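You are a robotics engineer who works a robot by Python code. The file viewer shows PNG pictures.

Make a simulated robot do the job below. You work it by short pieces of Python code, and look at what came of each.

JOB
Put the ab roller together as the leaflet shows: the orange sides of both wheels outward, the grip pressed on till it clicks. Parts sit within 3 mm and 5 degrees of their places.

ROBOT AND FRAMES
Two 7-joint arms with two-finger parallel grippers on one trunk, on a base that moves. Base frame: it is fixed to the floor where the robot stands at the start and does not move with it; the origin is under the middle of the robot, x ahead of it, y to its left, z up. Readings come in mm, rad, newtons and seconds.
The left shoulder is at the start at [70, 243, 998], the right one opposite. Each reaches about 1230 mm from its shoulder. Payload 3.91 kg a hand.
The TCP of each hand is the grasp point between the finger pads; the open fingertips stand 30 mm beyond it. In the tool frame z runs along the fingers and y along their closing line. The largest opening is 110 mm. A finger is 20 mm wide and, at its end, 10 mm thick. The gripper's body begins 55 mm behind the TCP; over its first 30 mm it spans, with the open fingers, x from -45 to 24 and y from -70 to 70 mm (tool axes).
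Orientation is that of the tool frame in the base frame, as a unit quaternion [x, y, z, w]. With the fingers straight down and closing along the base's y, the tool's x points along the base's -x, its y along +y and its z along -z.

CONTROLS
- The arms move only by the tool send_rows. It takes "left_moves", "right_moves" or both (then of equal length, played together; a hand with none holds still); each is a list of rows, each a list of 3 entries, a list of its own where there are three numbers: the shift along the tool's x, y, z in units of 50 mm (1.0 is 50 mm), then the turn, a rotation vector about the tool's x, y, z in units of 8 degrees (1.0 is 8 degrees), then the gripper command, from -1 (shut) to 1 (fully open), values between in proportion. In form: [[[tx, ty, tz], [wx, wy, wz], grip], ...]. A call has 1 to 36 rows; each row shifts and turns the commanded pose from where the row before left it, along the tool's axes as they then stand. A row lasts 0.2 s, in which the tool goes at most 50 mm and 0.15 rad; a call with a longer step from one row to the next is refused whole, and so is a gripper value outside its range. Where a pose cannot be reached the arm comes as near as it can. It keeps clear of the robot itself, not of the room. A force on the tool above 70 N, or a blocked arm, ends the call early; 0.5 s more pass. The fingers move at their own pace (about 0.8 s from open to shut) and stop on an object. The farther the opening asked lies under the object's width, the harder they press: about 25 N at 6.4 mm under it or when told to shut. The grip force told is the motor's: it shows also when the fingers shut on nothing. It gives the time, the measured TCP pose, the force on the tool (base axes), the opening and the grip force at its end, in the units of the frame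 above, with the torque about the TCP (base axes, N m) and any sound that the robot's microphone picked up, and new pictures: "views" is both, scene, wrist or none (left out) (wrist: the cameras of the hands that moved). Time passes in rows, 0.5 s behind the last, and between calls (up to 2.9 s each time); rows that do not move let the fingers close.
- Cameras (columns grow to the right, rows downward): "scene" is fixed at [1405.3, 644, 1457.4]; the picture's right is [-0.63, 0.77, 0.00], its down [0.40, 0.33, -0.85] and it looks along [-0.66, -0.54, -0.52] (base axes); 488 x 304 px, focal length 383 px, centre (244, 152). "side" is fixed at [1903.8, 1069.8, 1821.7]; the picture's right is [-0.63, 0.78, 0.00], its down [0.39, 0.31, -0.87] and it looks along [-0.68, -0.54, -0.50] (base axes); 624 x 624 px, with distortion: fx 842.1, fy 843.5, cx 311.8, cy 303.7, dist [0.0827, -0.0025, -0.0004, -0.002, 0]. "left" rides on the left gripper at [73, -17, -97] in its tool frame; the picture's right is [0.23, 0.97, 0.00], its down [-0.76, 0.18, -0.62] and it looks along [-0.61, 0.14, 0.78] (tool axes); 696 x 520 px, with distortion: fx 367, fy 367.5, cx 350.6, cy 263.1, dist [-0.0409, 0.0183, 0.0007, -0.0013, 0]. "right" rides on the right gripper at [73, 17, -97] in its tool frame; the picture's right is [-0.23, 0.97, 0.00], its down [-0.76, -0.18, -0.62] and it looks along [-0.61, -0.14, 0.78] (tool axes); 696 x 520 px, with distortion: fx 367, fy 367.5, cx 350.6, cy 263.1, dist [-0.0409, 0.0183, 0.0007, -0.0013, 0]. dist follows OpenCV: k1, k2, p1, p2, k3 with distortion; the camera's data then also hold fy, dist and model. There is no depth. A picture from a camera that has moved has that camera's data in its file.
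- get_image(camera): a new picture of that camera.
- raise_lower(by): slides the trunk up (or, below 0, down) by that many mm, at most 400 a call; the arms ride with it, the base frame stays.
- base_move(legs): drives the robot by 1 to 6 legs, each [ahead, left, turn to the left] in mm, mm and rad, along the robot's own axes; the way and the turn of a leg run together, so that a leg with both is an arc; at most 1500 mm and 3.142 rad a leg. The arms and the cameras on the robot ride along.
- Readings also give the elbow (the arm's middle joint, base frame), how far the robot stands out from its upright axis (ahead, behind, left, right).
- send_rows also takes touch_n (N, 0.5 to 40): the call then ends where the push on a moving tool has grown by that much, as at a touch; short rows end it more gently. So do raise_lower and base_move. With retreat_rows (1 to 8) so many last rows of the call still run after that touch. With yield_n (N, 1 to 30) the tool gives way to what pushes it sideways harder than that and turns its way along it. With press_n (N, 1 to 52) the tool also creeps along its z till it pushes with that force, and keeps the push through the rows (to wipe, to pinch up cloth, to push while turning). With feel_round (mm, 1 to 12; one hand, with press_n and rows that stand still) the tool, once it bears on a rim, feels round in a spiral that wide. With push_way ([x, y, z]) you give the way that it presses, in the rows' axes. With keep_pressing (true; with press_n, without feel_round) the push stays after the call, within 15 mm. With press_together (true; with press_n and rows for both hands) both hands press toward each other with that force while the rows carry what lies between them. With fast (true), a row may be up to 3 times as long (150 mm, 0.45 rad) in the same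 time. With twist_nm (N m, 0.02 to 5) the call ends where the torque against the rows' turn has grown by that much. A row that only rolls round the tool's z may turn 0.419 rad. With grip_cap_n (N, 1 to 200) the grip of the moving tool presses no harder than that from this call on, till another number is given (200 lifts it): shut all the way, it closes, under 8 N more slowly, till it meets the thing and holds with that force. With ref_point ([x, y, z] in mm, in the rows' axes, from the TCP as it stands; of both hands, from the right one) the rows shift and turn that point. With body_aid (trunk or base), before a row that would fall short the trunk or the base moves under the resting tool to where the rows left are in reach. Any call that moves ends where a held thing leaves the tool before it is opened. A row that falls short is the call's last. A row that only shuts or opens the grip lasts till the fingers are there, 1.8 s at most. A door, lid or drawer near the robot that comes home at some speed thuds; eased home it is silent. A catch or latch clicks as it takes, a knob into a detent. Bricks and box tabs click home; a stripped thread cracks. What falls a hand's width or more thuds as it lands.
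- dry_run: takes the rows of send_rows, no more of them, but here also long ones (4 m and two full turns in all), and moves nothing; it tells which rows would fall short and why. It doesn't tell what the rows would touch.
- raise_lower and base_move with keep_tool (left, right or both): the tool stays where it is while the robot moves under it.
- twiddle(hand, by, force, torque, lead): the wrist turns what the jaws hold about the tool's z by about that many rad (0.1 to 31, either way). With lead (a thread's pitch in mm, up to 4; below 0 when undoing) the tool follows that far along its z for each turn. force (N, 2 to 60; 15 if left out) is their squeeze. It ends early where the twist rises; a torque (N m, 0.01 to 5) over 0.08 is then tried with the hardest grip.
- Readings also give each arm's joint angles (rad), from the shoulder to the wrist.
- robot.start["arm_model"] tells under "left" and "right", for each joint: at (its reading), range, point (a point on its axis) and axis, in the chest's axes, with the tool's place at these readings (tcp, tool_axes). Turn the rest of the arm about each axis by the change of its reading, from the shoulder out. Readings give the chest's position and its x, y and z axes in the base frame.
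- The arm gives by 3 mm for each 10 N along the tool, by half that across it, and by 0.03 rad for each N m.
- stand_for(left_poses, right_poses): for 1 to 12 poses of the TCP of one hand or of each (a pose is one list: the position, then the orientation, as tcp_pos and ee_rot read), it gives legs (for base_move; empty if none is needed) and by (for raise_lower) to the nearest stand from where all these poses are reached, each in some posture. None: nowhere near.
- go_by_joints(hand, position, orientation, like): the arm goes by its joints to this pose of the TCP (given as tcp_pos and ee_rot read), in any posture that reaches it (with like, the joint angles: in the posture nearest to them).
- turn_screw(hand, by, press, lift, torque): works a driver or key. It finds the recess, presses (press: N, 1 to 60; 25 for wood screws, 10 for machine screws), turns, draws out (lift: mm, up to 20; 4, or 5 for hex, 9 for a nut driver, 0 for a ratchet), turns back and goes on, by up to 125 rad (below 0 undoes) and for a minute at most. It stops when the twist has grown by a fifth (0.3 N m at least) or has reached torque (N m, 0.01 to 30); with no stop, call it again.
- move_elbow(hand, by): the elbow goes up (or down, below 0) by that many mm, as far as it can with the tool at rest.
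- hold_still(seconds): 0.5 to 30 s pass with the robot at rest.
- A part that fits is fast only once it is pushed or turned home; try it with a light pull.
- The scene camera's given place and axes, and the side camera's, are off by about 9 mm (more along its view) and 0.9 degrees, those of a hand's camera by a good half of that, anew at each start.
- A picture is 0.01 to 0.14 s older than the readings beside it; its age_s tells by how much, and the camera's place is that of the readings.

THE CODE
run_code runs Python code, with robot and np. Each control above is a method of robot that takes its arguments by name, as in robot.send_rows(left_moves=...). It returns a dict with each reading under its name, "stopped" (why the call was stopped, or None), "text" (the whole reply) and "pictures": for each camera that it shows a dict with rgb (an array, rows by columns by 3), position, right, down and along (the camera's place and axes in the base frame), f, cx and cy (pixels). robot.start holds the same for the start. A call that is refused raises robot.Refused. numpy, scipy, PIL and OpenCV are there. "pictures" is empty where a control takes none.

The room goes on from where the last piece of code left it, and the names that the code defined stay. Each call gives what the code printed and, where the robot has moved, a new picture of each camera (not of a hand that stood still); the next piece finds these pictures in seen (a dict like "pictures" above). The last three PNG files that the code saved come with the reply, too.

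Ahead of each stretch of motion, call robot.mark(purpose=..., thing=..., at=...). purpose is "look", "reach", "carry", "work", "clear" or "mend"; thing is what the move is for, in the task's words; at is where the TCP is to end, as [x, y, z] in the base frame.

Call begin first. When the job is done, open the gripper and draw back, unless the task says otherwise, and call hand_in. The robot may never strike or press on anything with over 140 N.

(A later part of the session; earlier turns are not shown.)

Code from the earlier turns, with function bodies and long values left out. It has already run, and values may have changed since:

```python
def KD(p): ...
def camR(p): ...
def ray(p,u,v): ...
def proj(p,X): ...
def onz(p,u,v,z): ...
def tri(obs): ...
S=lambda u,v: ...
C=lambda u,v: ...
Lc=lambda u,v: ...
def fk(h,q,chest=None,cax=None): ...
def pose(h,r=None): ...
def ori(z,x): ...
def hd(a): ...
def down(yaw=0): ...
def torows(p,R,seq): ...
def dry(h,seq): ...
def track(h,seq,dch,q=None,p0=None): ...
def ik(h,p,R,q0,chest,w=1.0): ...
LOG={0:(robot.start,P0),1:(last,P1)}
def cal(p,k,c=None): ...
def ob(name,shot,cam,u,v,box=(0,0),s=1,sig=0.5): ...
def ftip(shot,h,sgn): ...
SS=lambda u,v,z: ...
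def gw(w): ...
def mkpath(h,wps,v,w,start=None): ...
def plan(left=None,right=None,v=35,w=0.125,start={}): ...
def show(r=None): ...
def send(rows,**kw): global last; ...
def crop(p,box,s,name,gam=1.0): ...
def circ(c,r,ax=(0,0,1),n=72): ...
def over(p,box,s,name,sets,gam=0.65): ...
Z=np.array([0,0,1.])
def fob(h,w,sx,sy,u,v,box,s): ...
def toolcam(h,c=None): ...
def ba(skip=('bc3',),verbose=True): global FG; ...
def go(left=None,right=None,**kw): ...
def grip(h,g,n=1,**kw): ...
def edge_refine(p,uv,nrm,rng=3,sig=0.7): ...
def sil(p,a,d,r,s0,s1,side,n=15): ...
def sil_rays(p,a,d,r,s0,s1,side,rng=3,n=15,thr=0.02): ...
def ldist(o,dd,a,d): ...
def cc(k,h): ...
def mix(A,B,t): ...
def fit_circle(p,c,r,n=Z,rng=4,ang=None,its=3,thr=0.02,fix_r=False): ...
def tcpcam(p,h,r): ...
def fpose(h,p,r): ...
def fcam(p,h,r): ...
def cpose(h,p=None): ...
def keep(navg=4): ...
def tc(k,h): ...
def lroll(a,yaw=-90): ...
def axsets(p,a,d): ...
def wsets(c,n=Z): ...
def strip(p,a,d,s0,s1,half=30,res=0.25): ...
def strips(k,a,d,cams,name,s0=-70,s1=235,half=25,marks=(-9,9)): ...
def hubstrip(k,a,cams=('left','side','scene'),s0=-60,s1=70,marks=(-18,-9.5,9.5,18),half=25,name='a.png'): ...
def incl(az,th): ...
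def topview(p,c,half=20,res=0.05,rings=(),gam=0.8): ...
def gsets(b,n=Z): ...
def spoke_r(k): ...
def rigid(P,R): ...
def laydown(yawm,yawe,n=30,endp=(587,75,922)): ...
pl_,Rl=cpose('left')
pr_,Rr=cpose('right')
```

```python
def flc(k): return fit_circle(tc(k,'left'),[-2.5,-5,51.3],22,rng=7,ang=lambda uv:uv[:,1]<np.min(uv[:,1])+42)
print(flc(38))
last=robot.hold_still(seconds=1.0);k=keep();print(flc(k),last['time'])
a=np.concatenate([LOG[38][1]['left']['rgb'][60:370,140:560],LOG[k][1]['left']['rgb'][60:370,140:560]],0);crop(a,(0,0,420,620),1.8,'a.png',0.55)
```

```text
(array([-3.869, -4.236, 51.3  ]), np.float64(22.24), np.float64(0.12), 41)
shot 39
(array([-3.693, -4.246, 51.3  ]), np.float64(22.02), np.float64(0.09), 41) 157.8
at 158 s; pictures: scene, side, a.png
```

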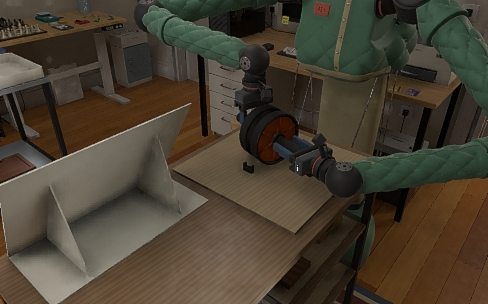

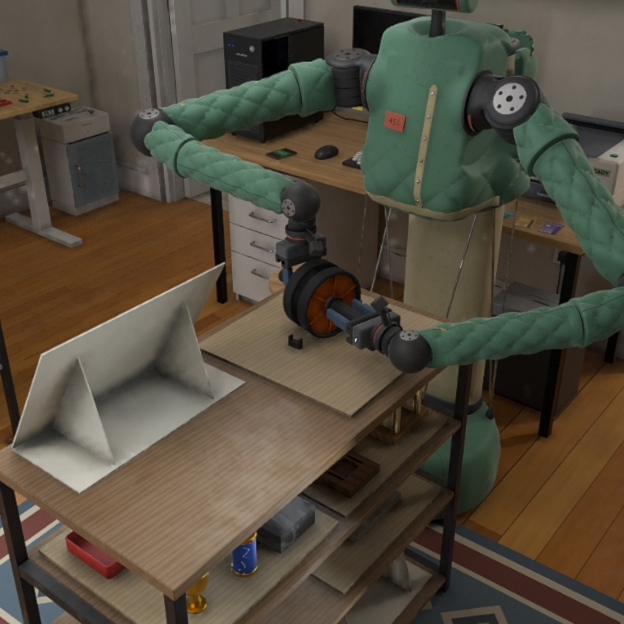

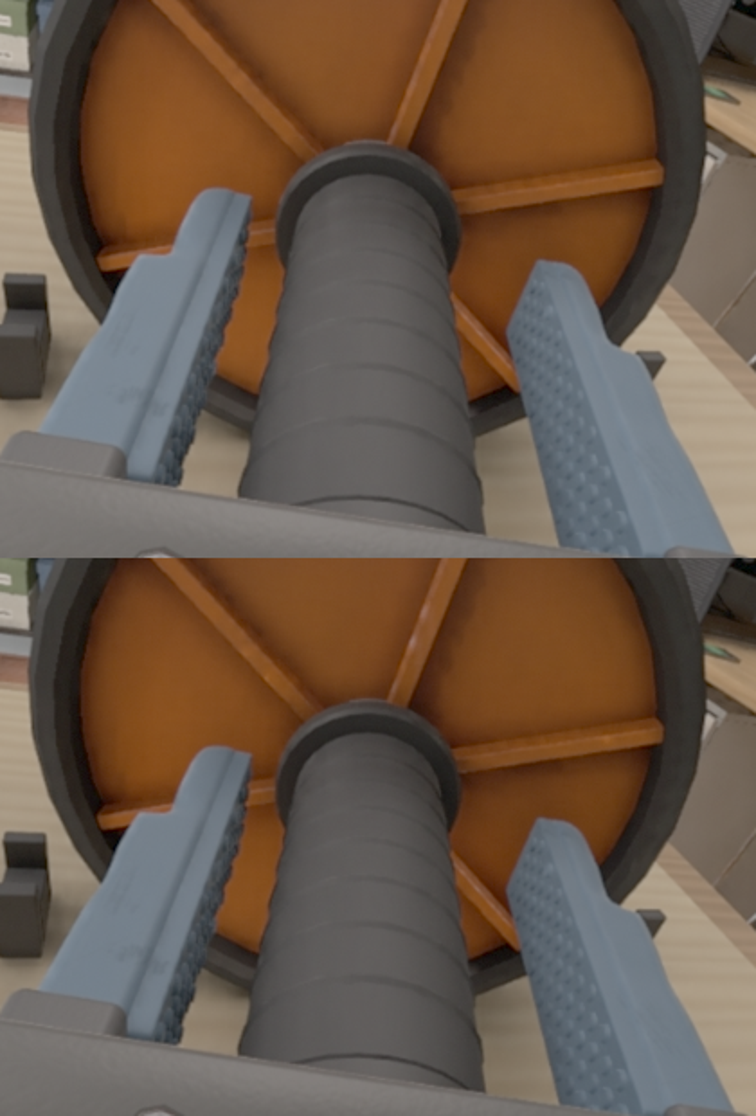

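```python
pl_,Rl=cpose('left');pr_,Rr=cpose('right');u=hd(75)
robot.mark(purpose='clear',thing='ab roller',at=(pl_+u*170+Z*90).tolist())
go(left=[(pl_+u*60+Z*15,Rl,gw(85)),(pl_+u*170+Z*90,Rl,1)],right=[(pr_-u*4+Z*60,Rr,gw(85)),(pr_+u*5+Z*135,Rr,1),(pr_+u*90+Z*215,Rr,1)],v=28)
k=keep()
crop(LOG[k][1]['right'],(180,0,520,260),4,'a.png',0.5)
crop(LOG[k][1]['side'],(240,230,420,370),6,'b.png',0.6)
```

```text
rows 13
t 160.9 stopped None chest [-7.6, 3.7, 1255.1]
left [ 655.4  329.6 1006. ] [-0.428  0.562 -0.434 -0.559] [ 0.  -0.8  0.2] [-0.04 -0.05 -0.01] 110.0 0.1 [ 0.682  1.108 -0.89   1.712 -0.351  1.342 -1.669] [ 257.   711.1 1060.6]
right [ 592.    83.3 1137.6] [ 0.794  0.608  0.009 -0.008] [-0.2 -0.2 -0.5] [0.03 0.04 0.02] 109.7 0.1 [ 1.593  0.407 -1.461  2.014 -1.501  1.644  0.305] [ 580.7 -422.  1269.7]
   left joints allow a turn about the tool's z of [1.92, -5.061]
   right joints allow a turn about the tool's z of [2.618, -3.316]
  true left [ 655.418  329.53  1005.59 ] err [-1.16  -1.224  0.705] [ 0.371 -5.943  0.022]
  true right [ 591.565   82.957 1136.745] err [ 2.37  -0.346 -0.175] [ 1.882  3.139 -1.262]
shot 40
at 161 s; pictures: scene, right, left, side, a.png, b.png
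```

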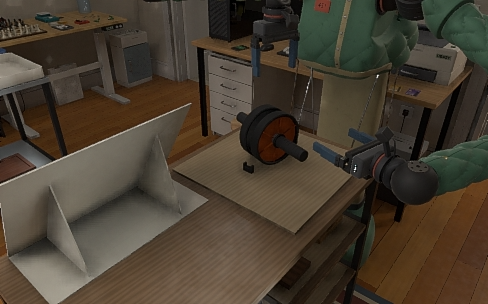

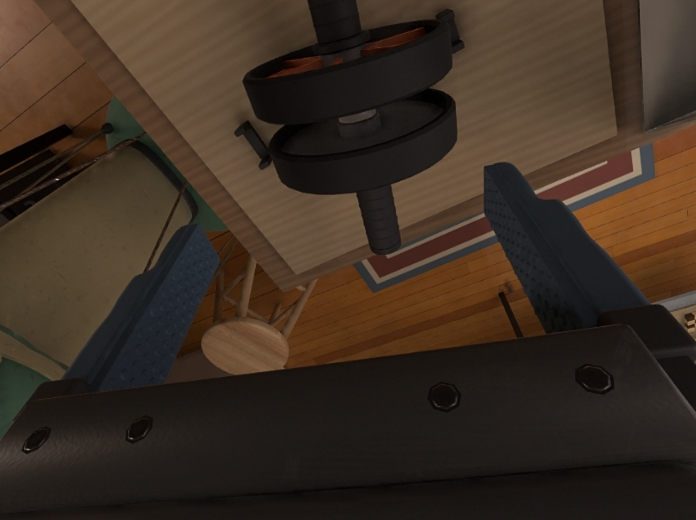

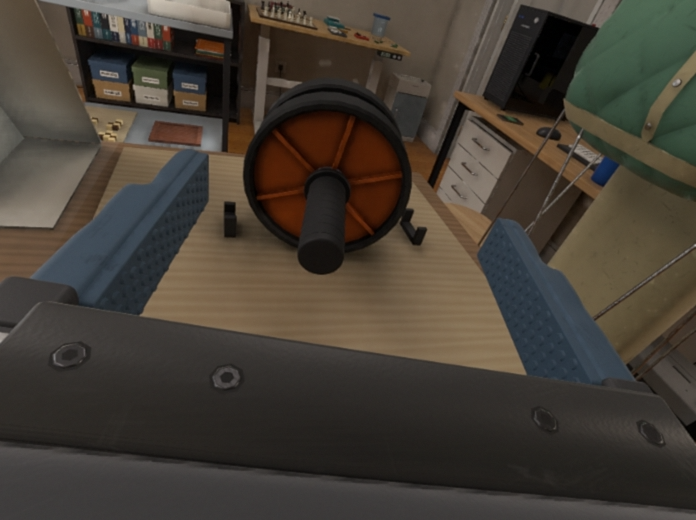

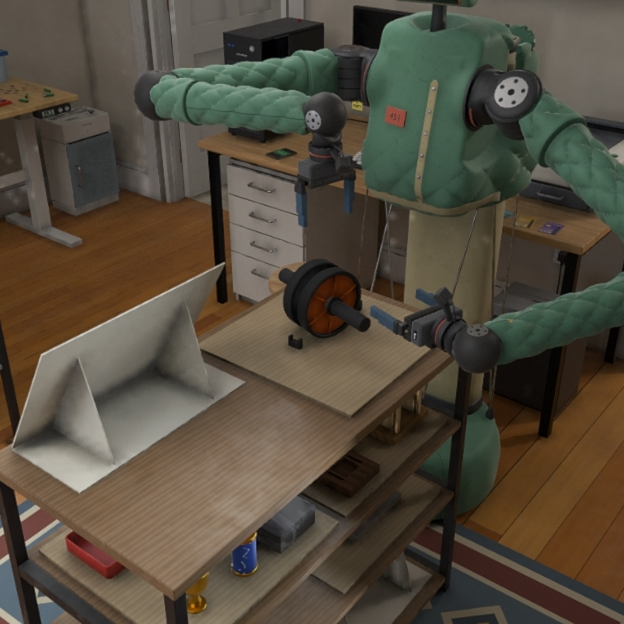

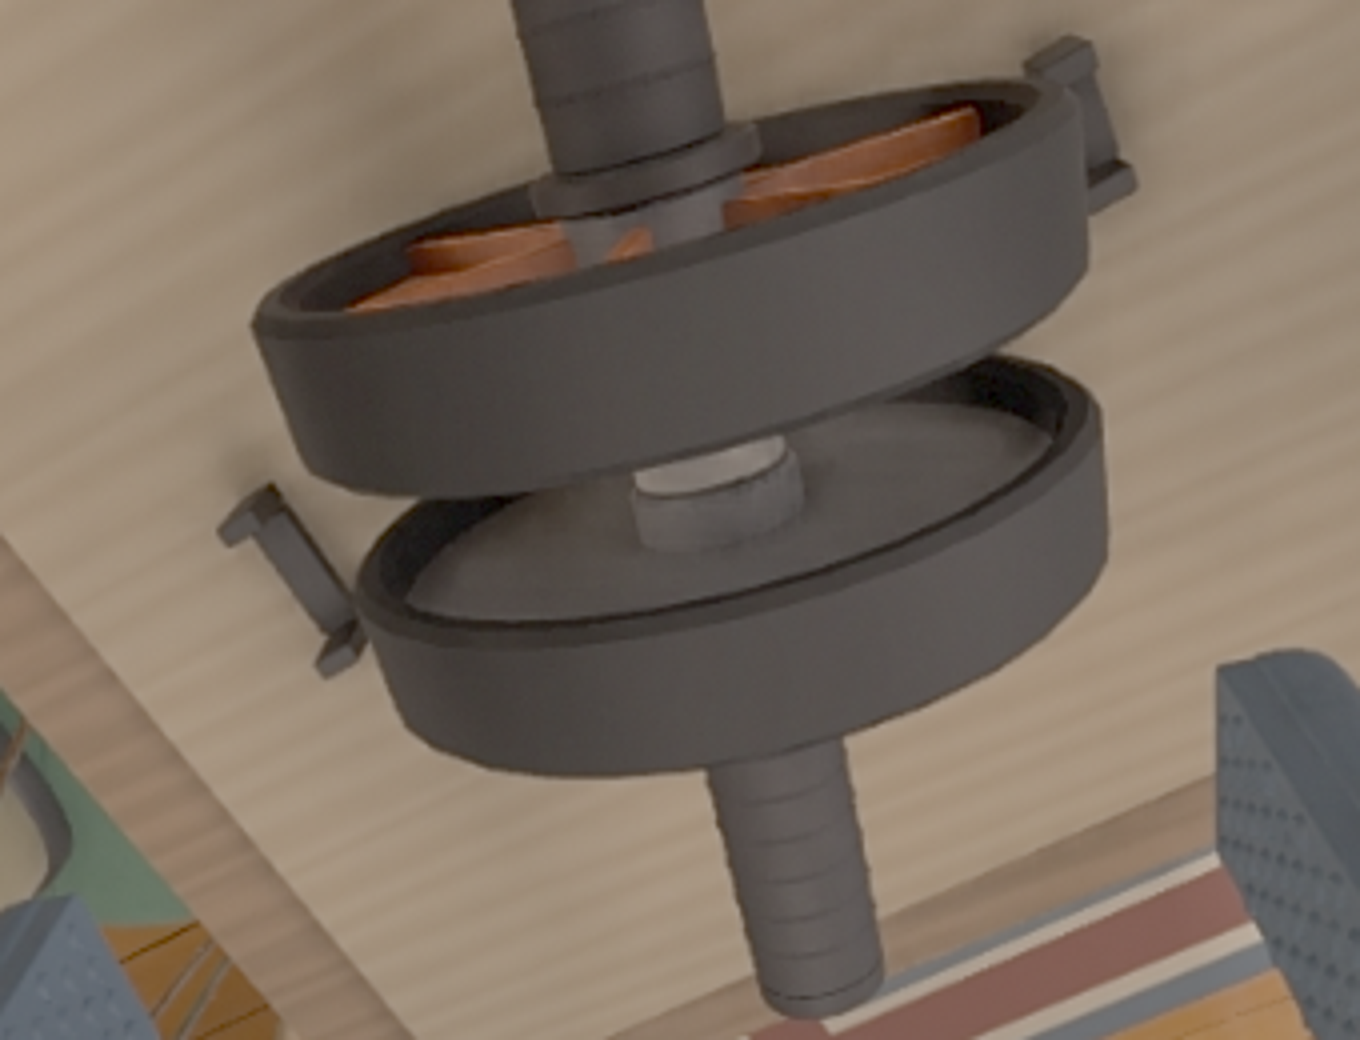

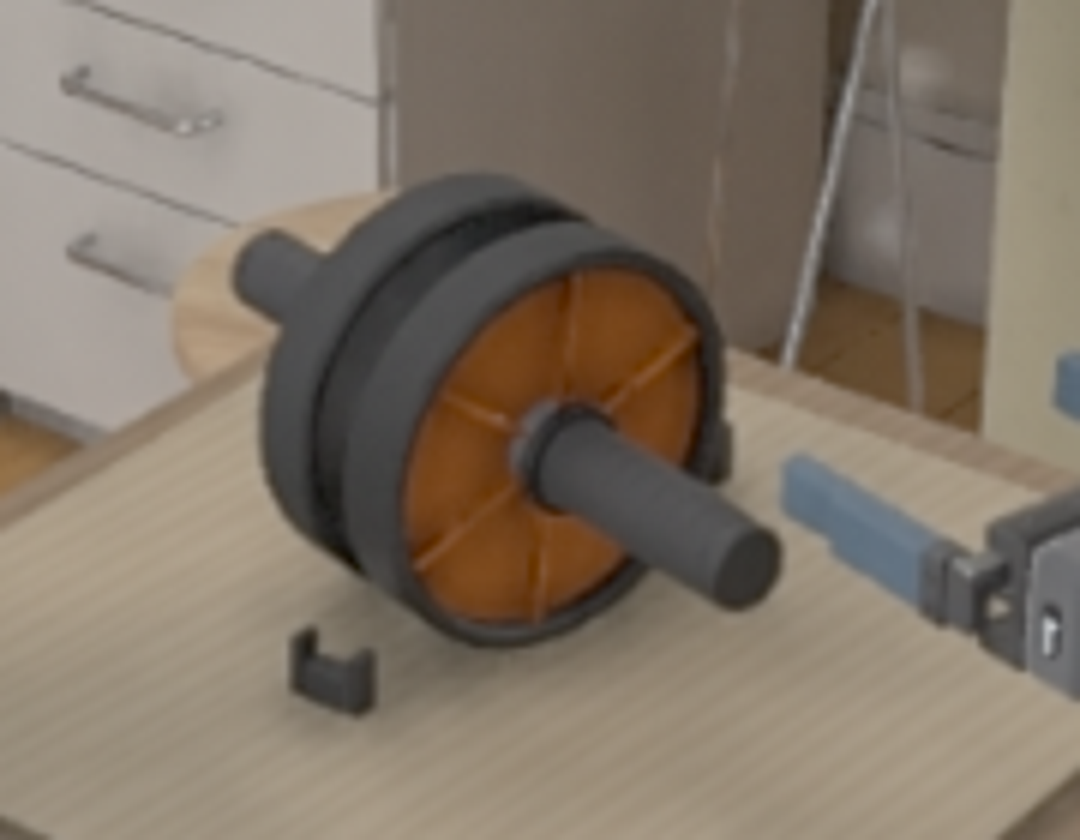

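Request:
hand_in()

```text
Handed in.
```

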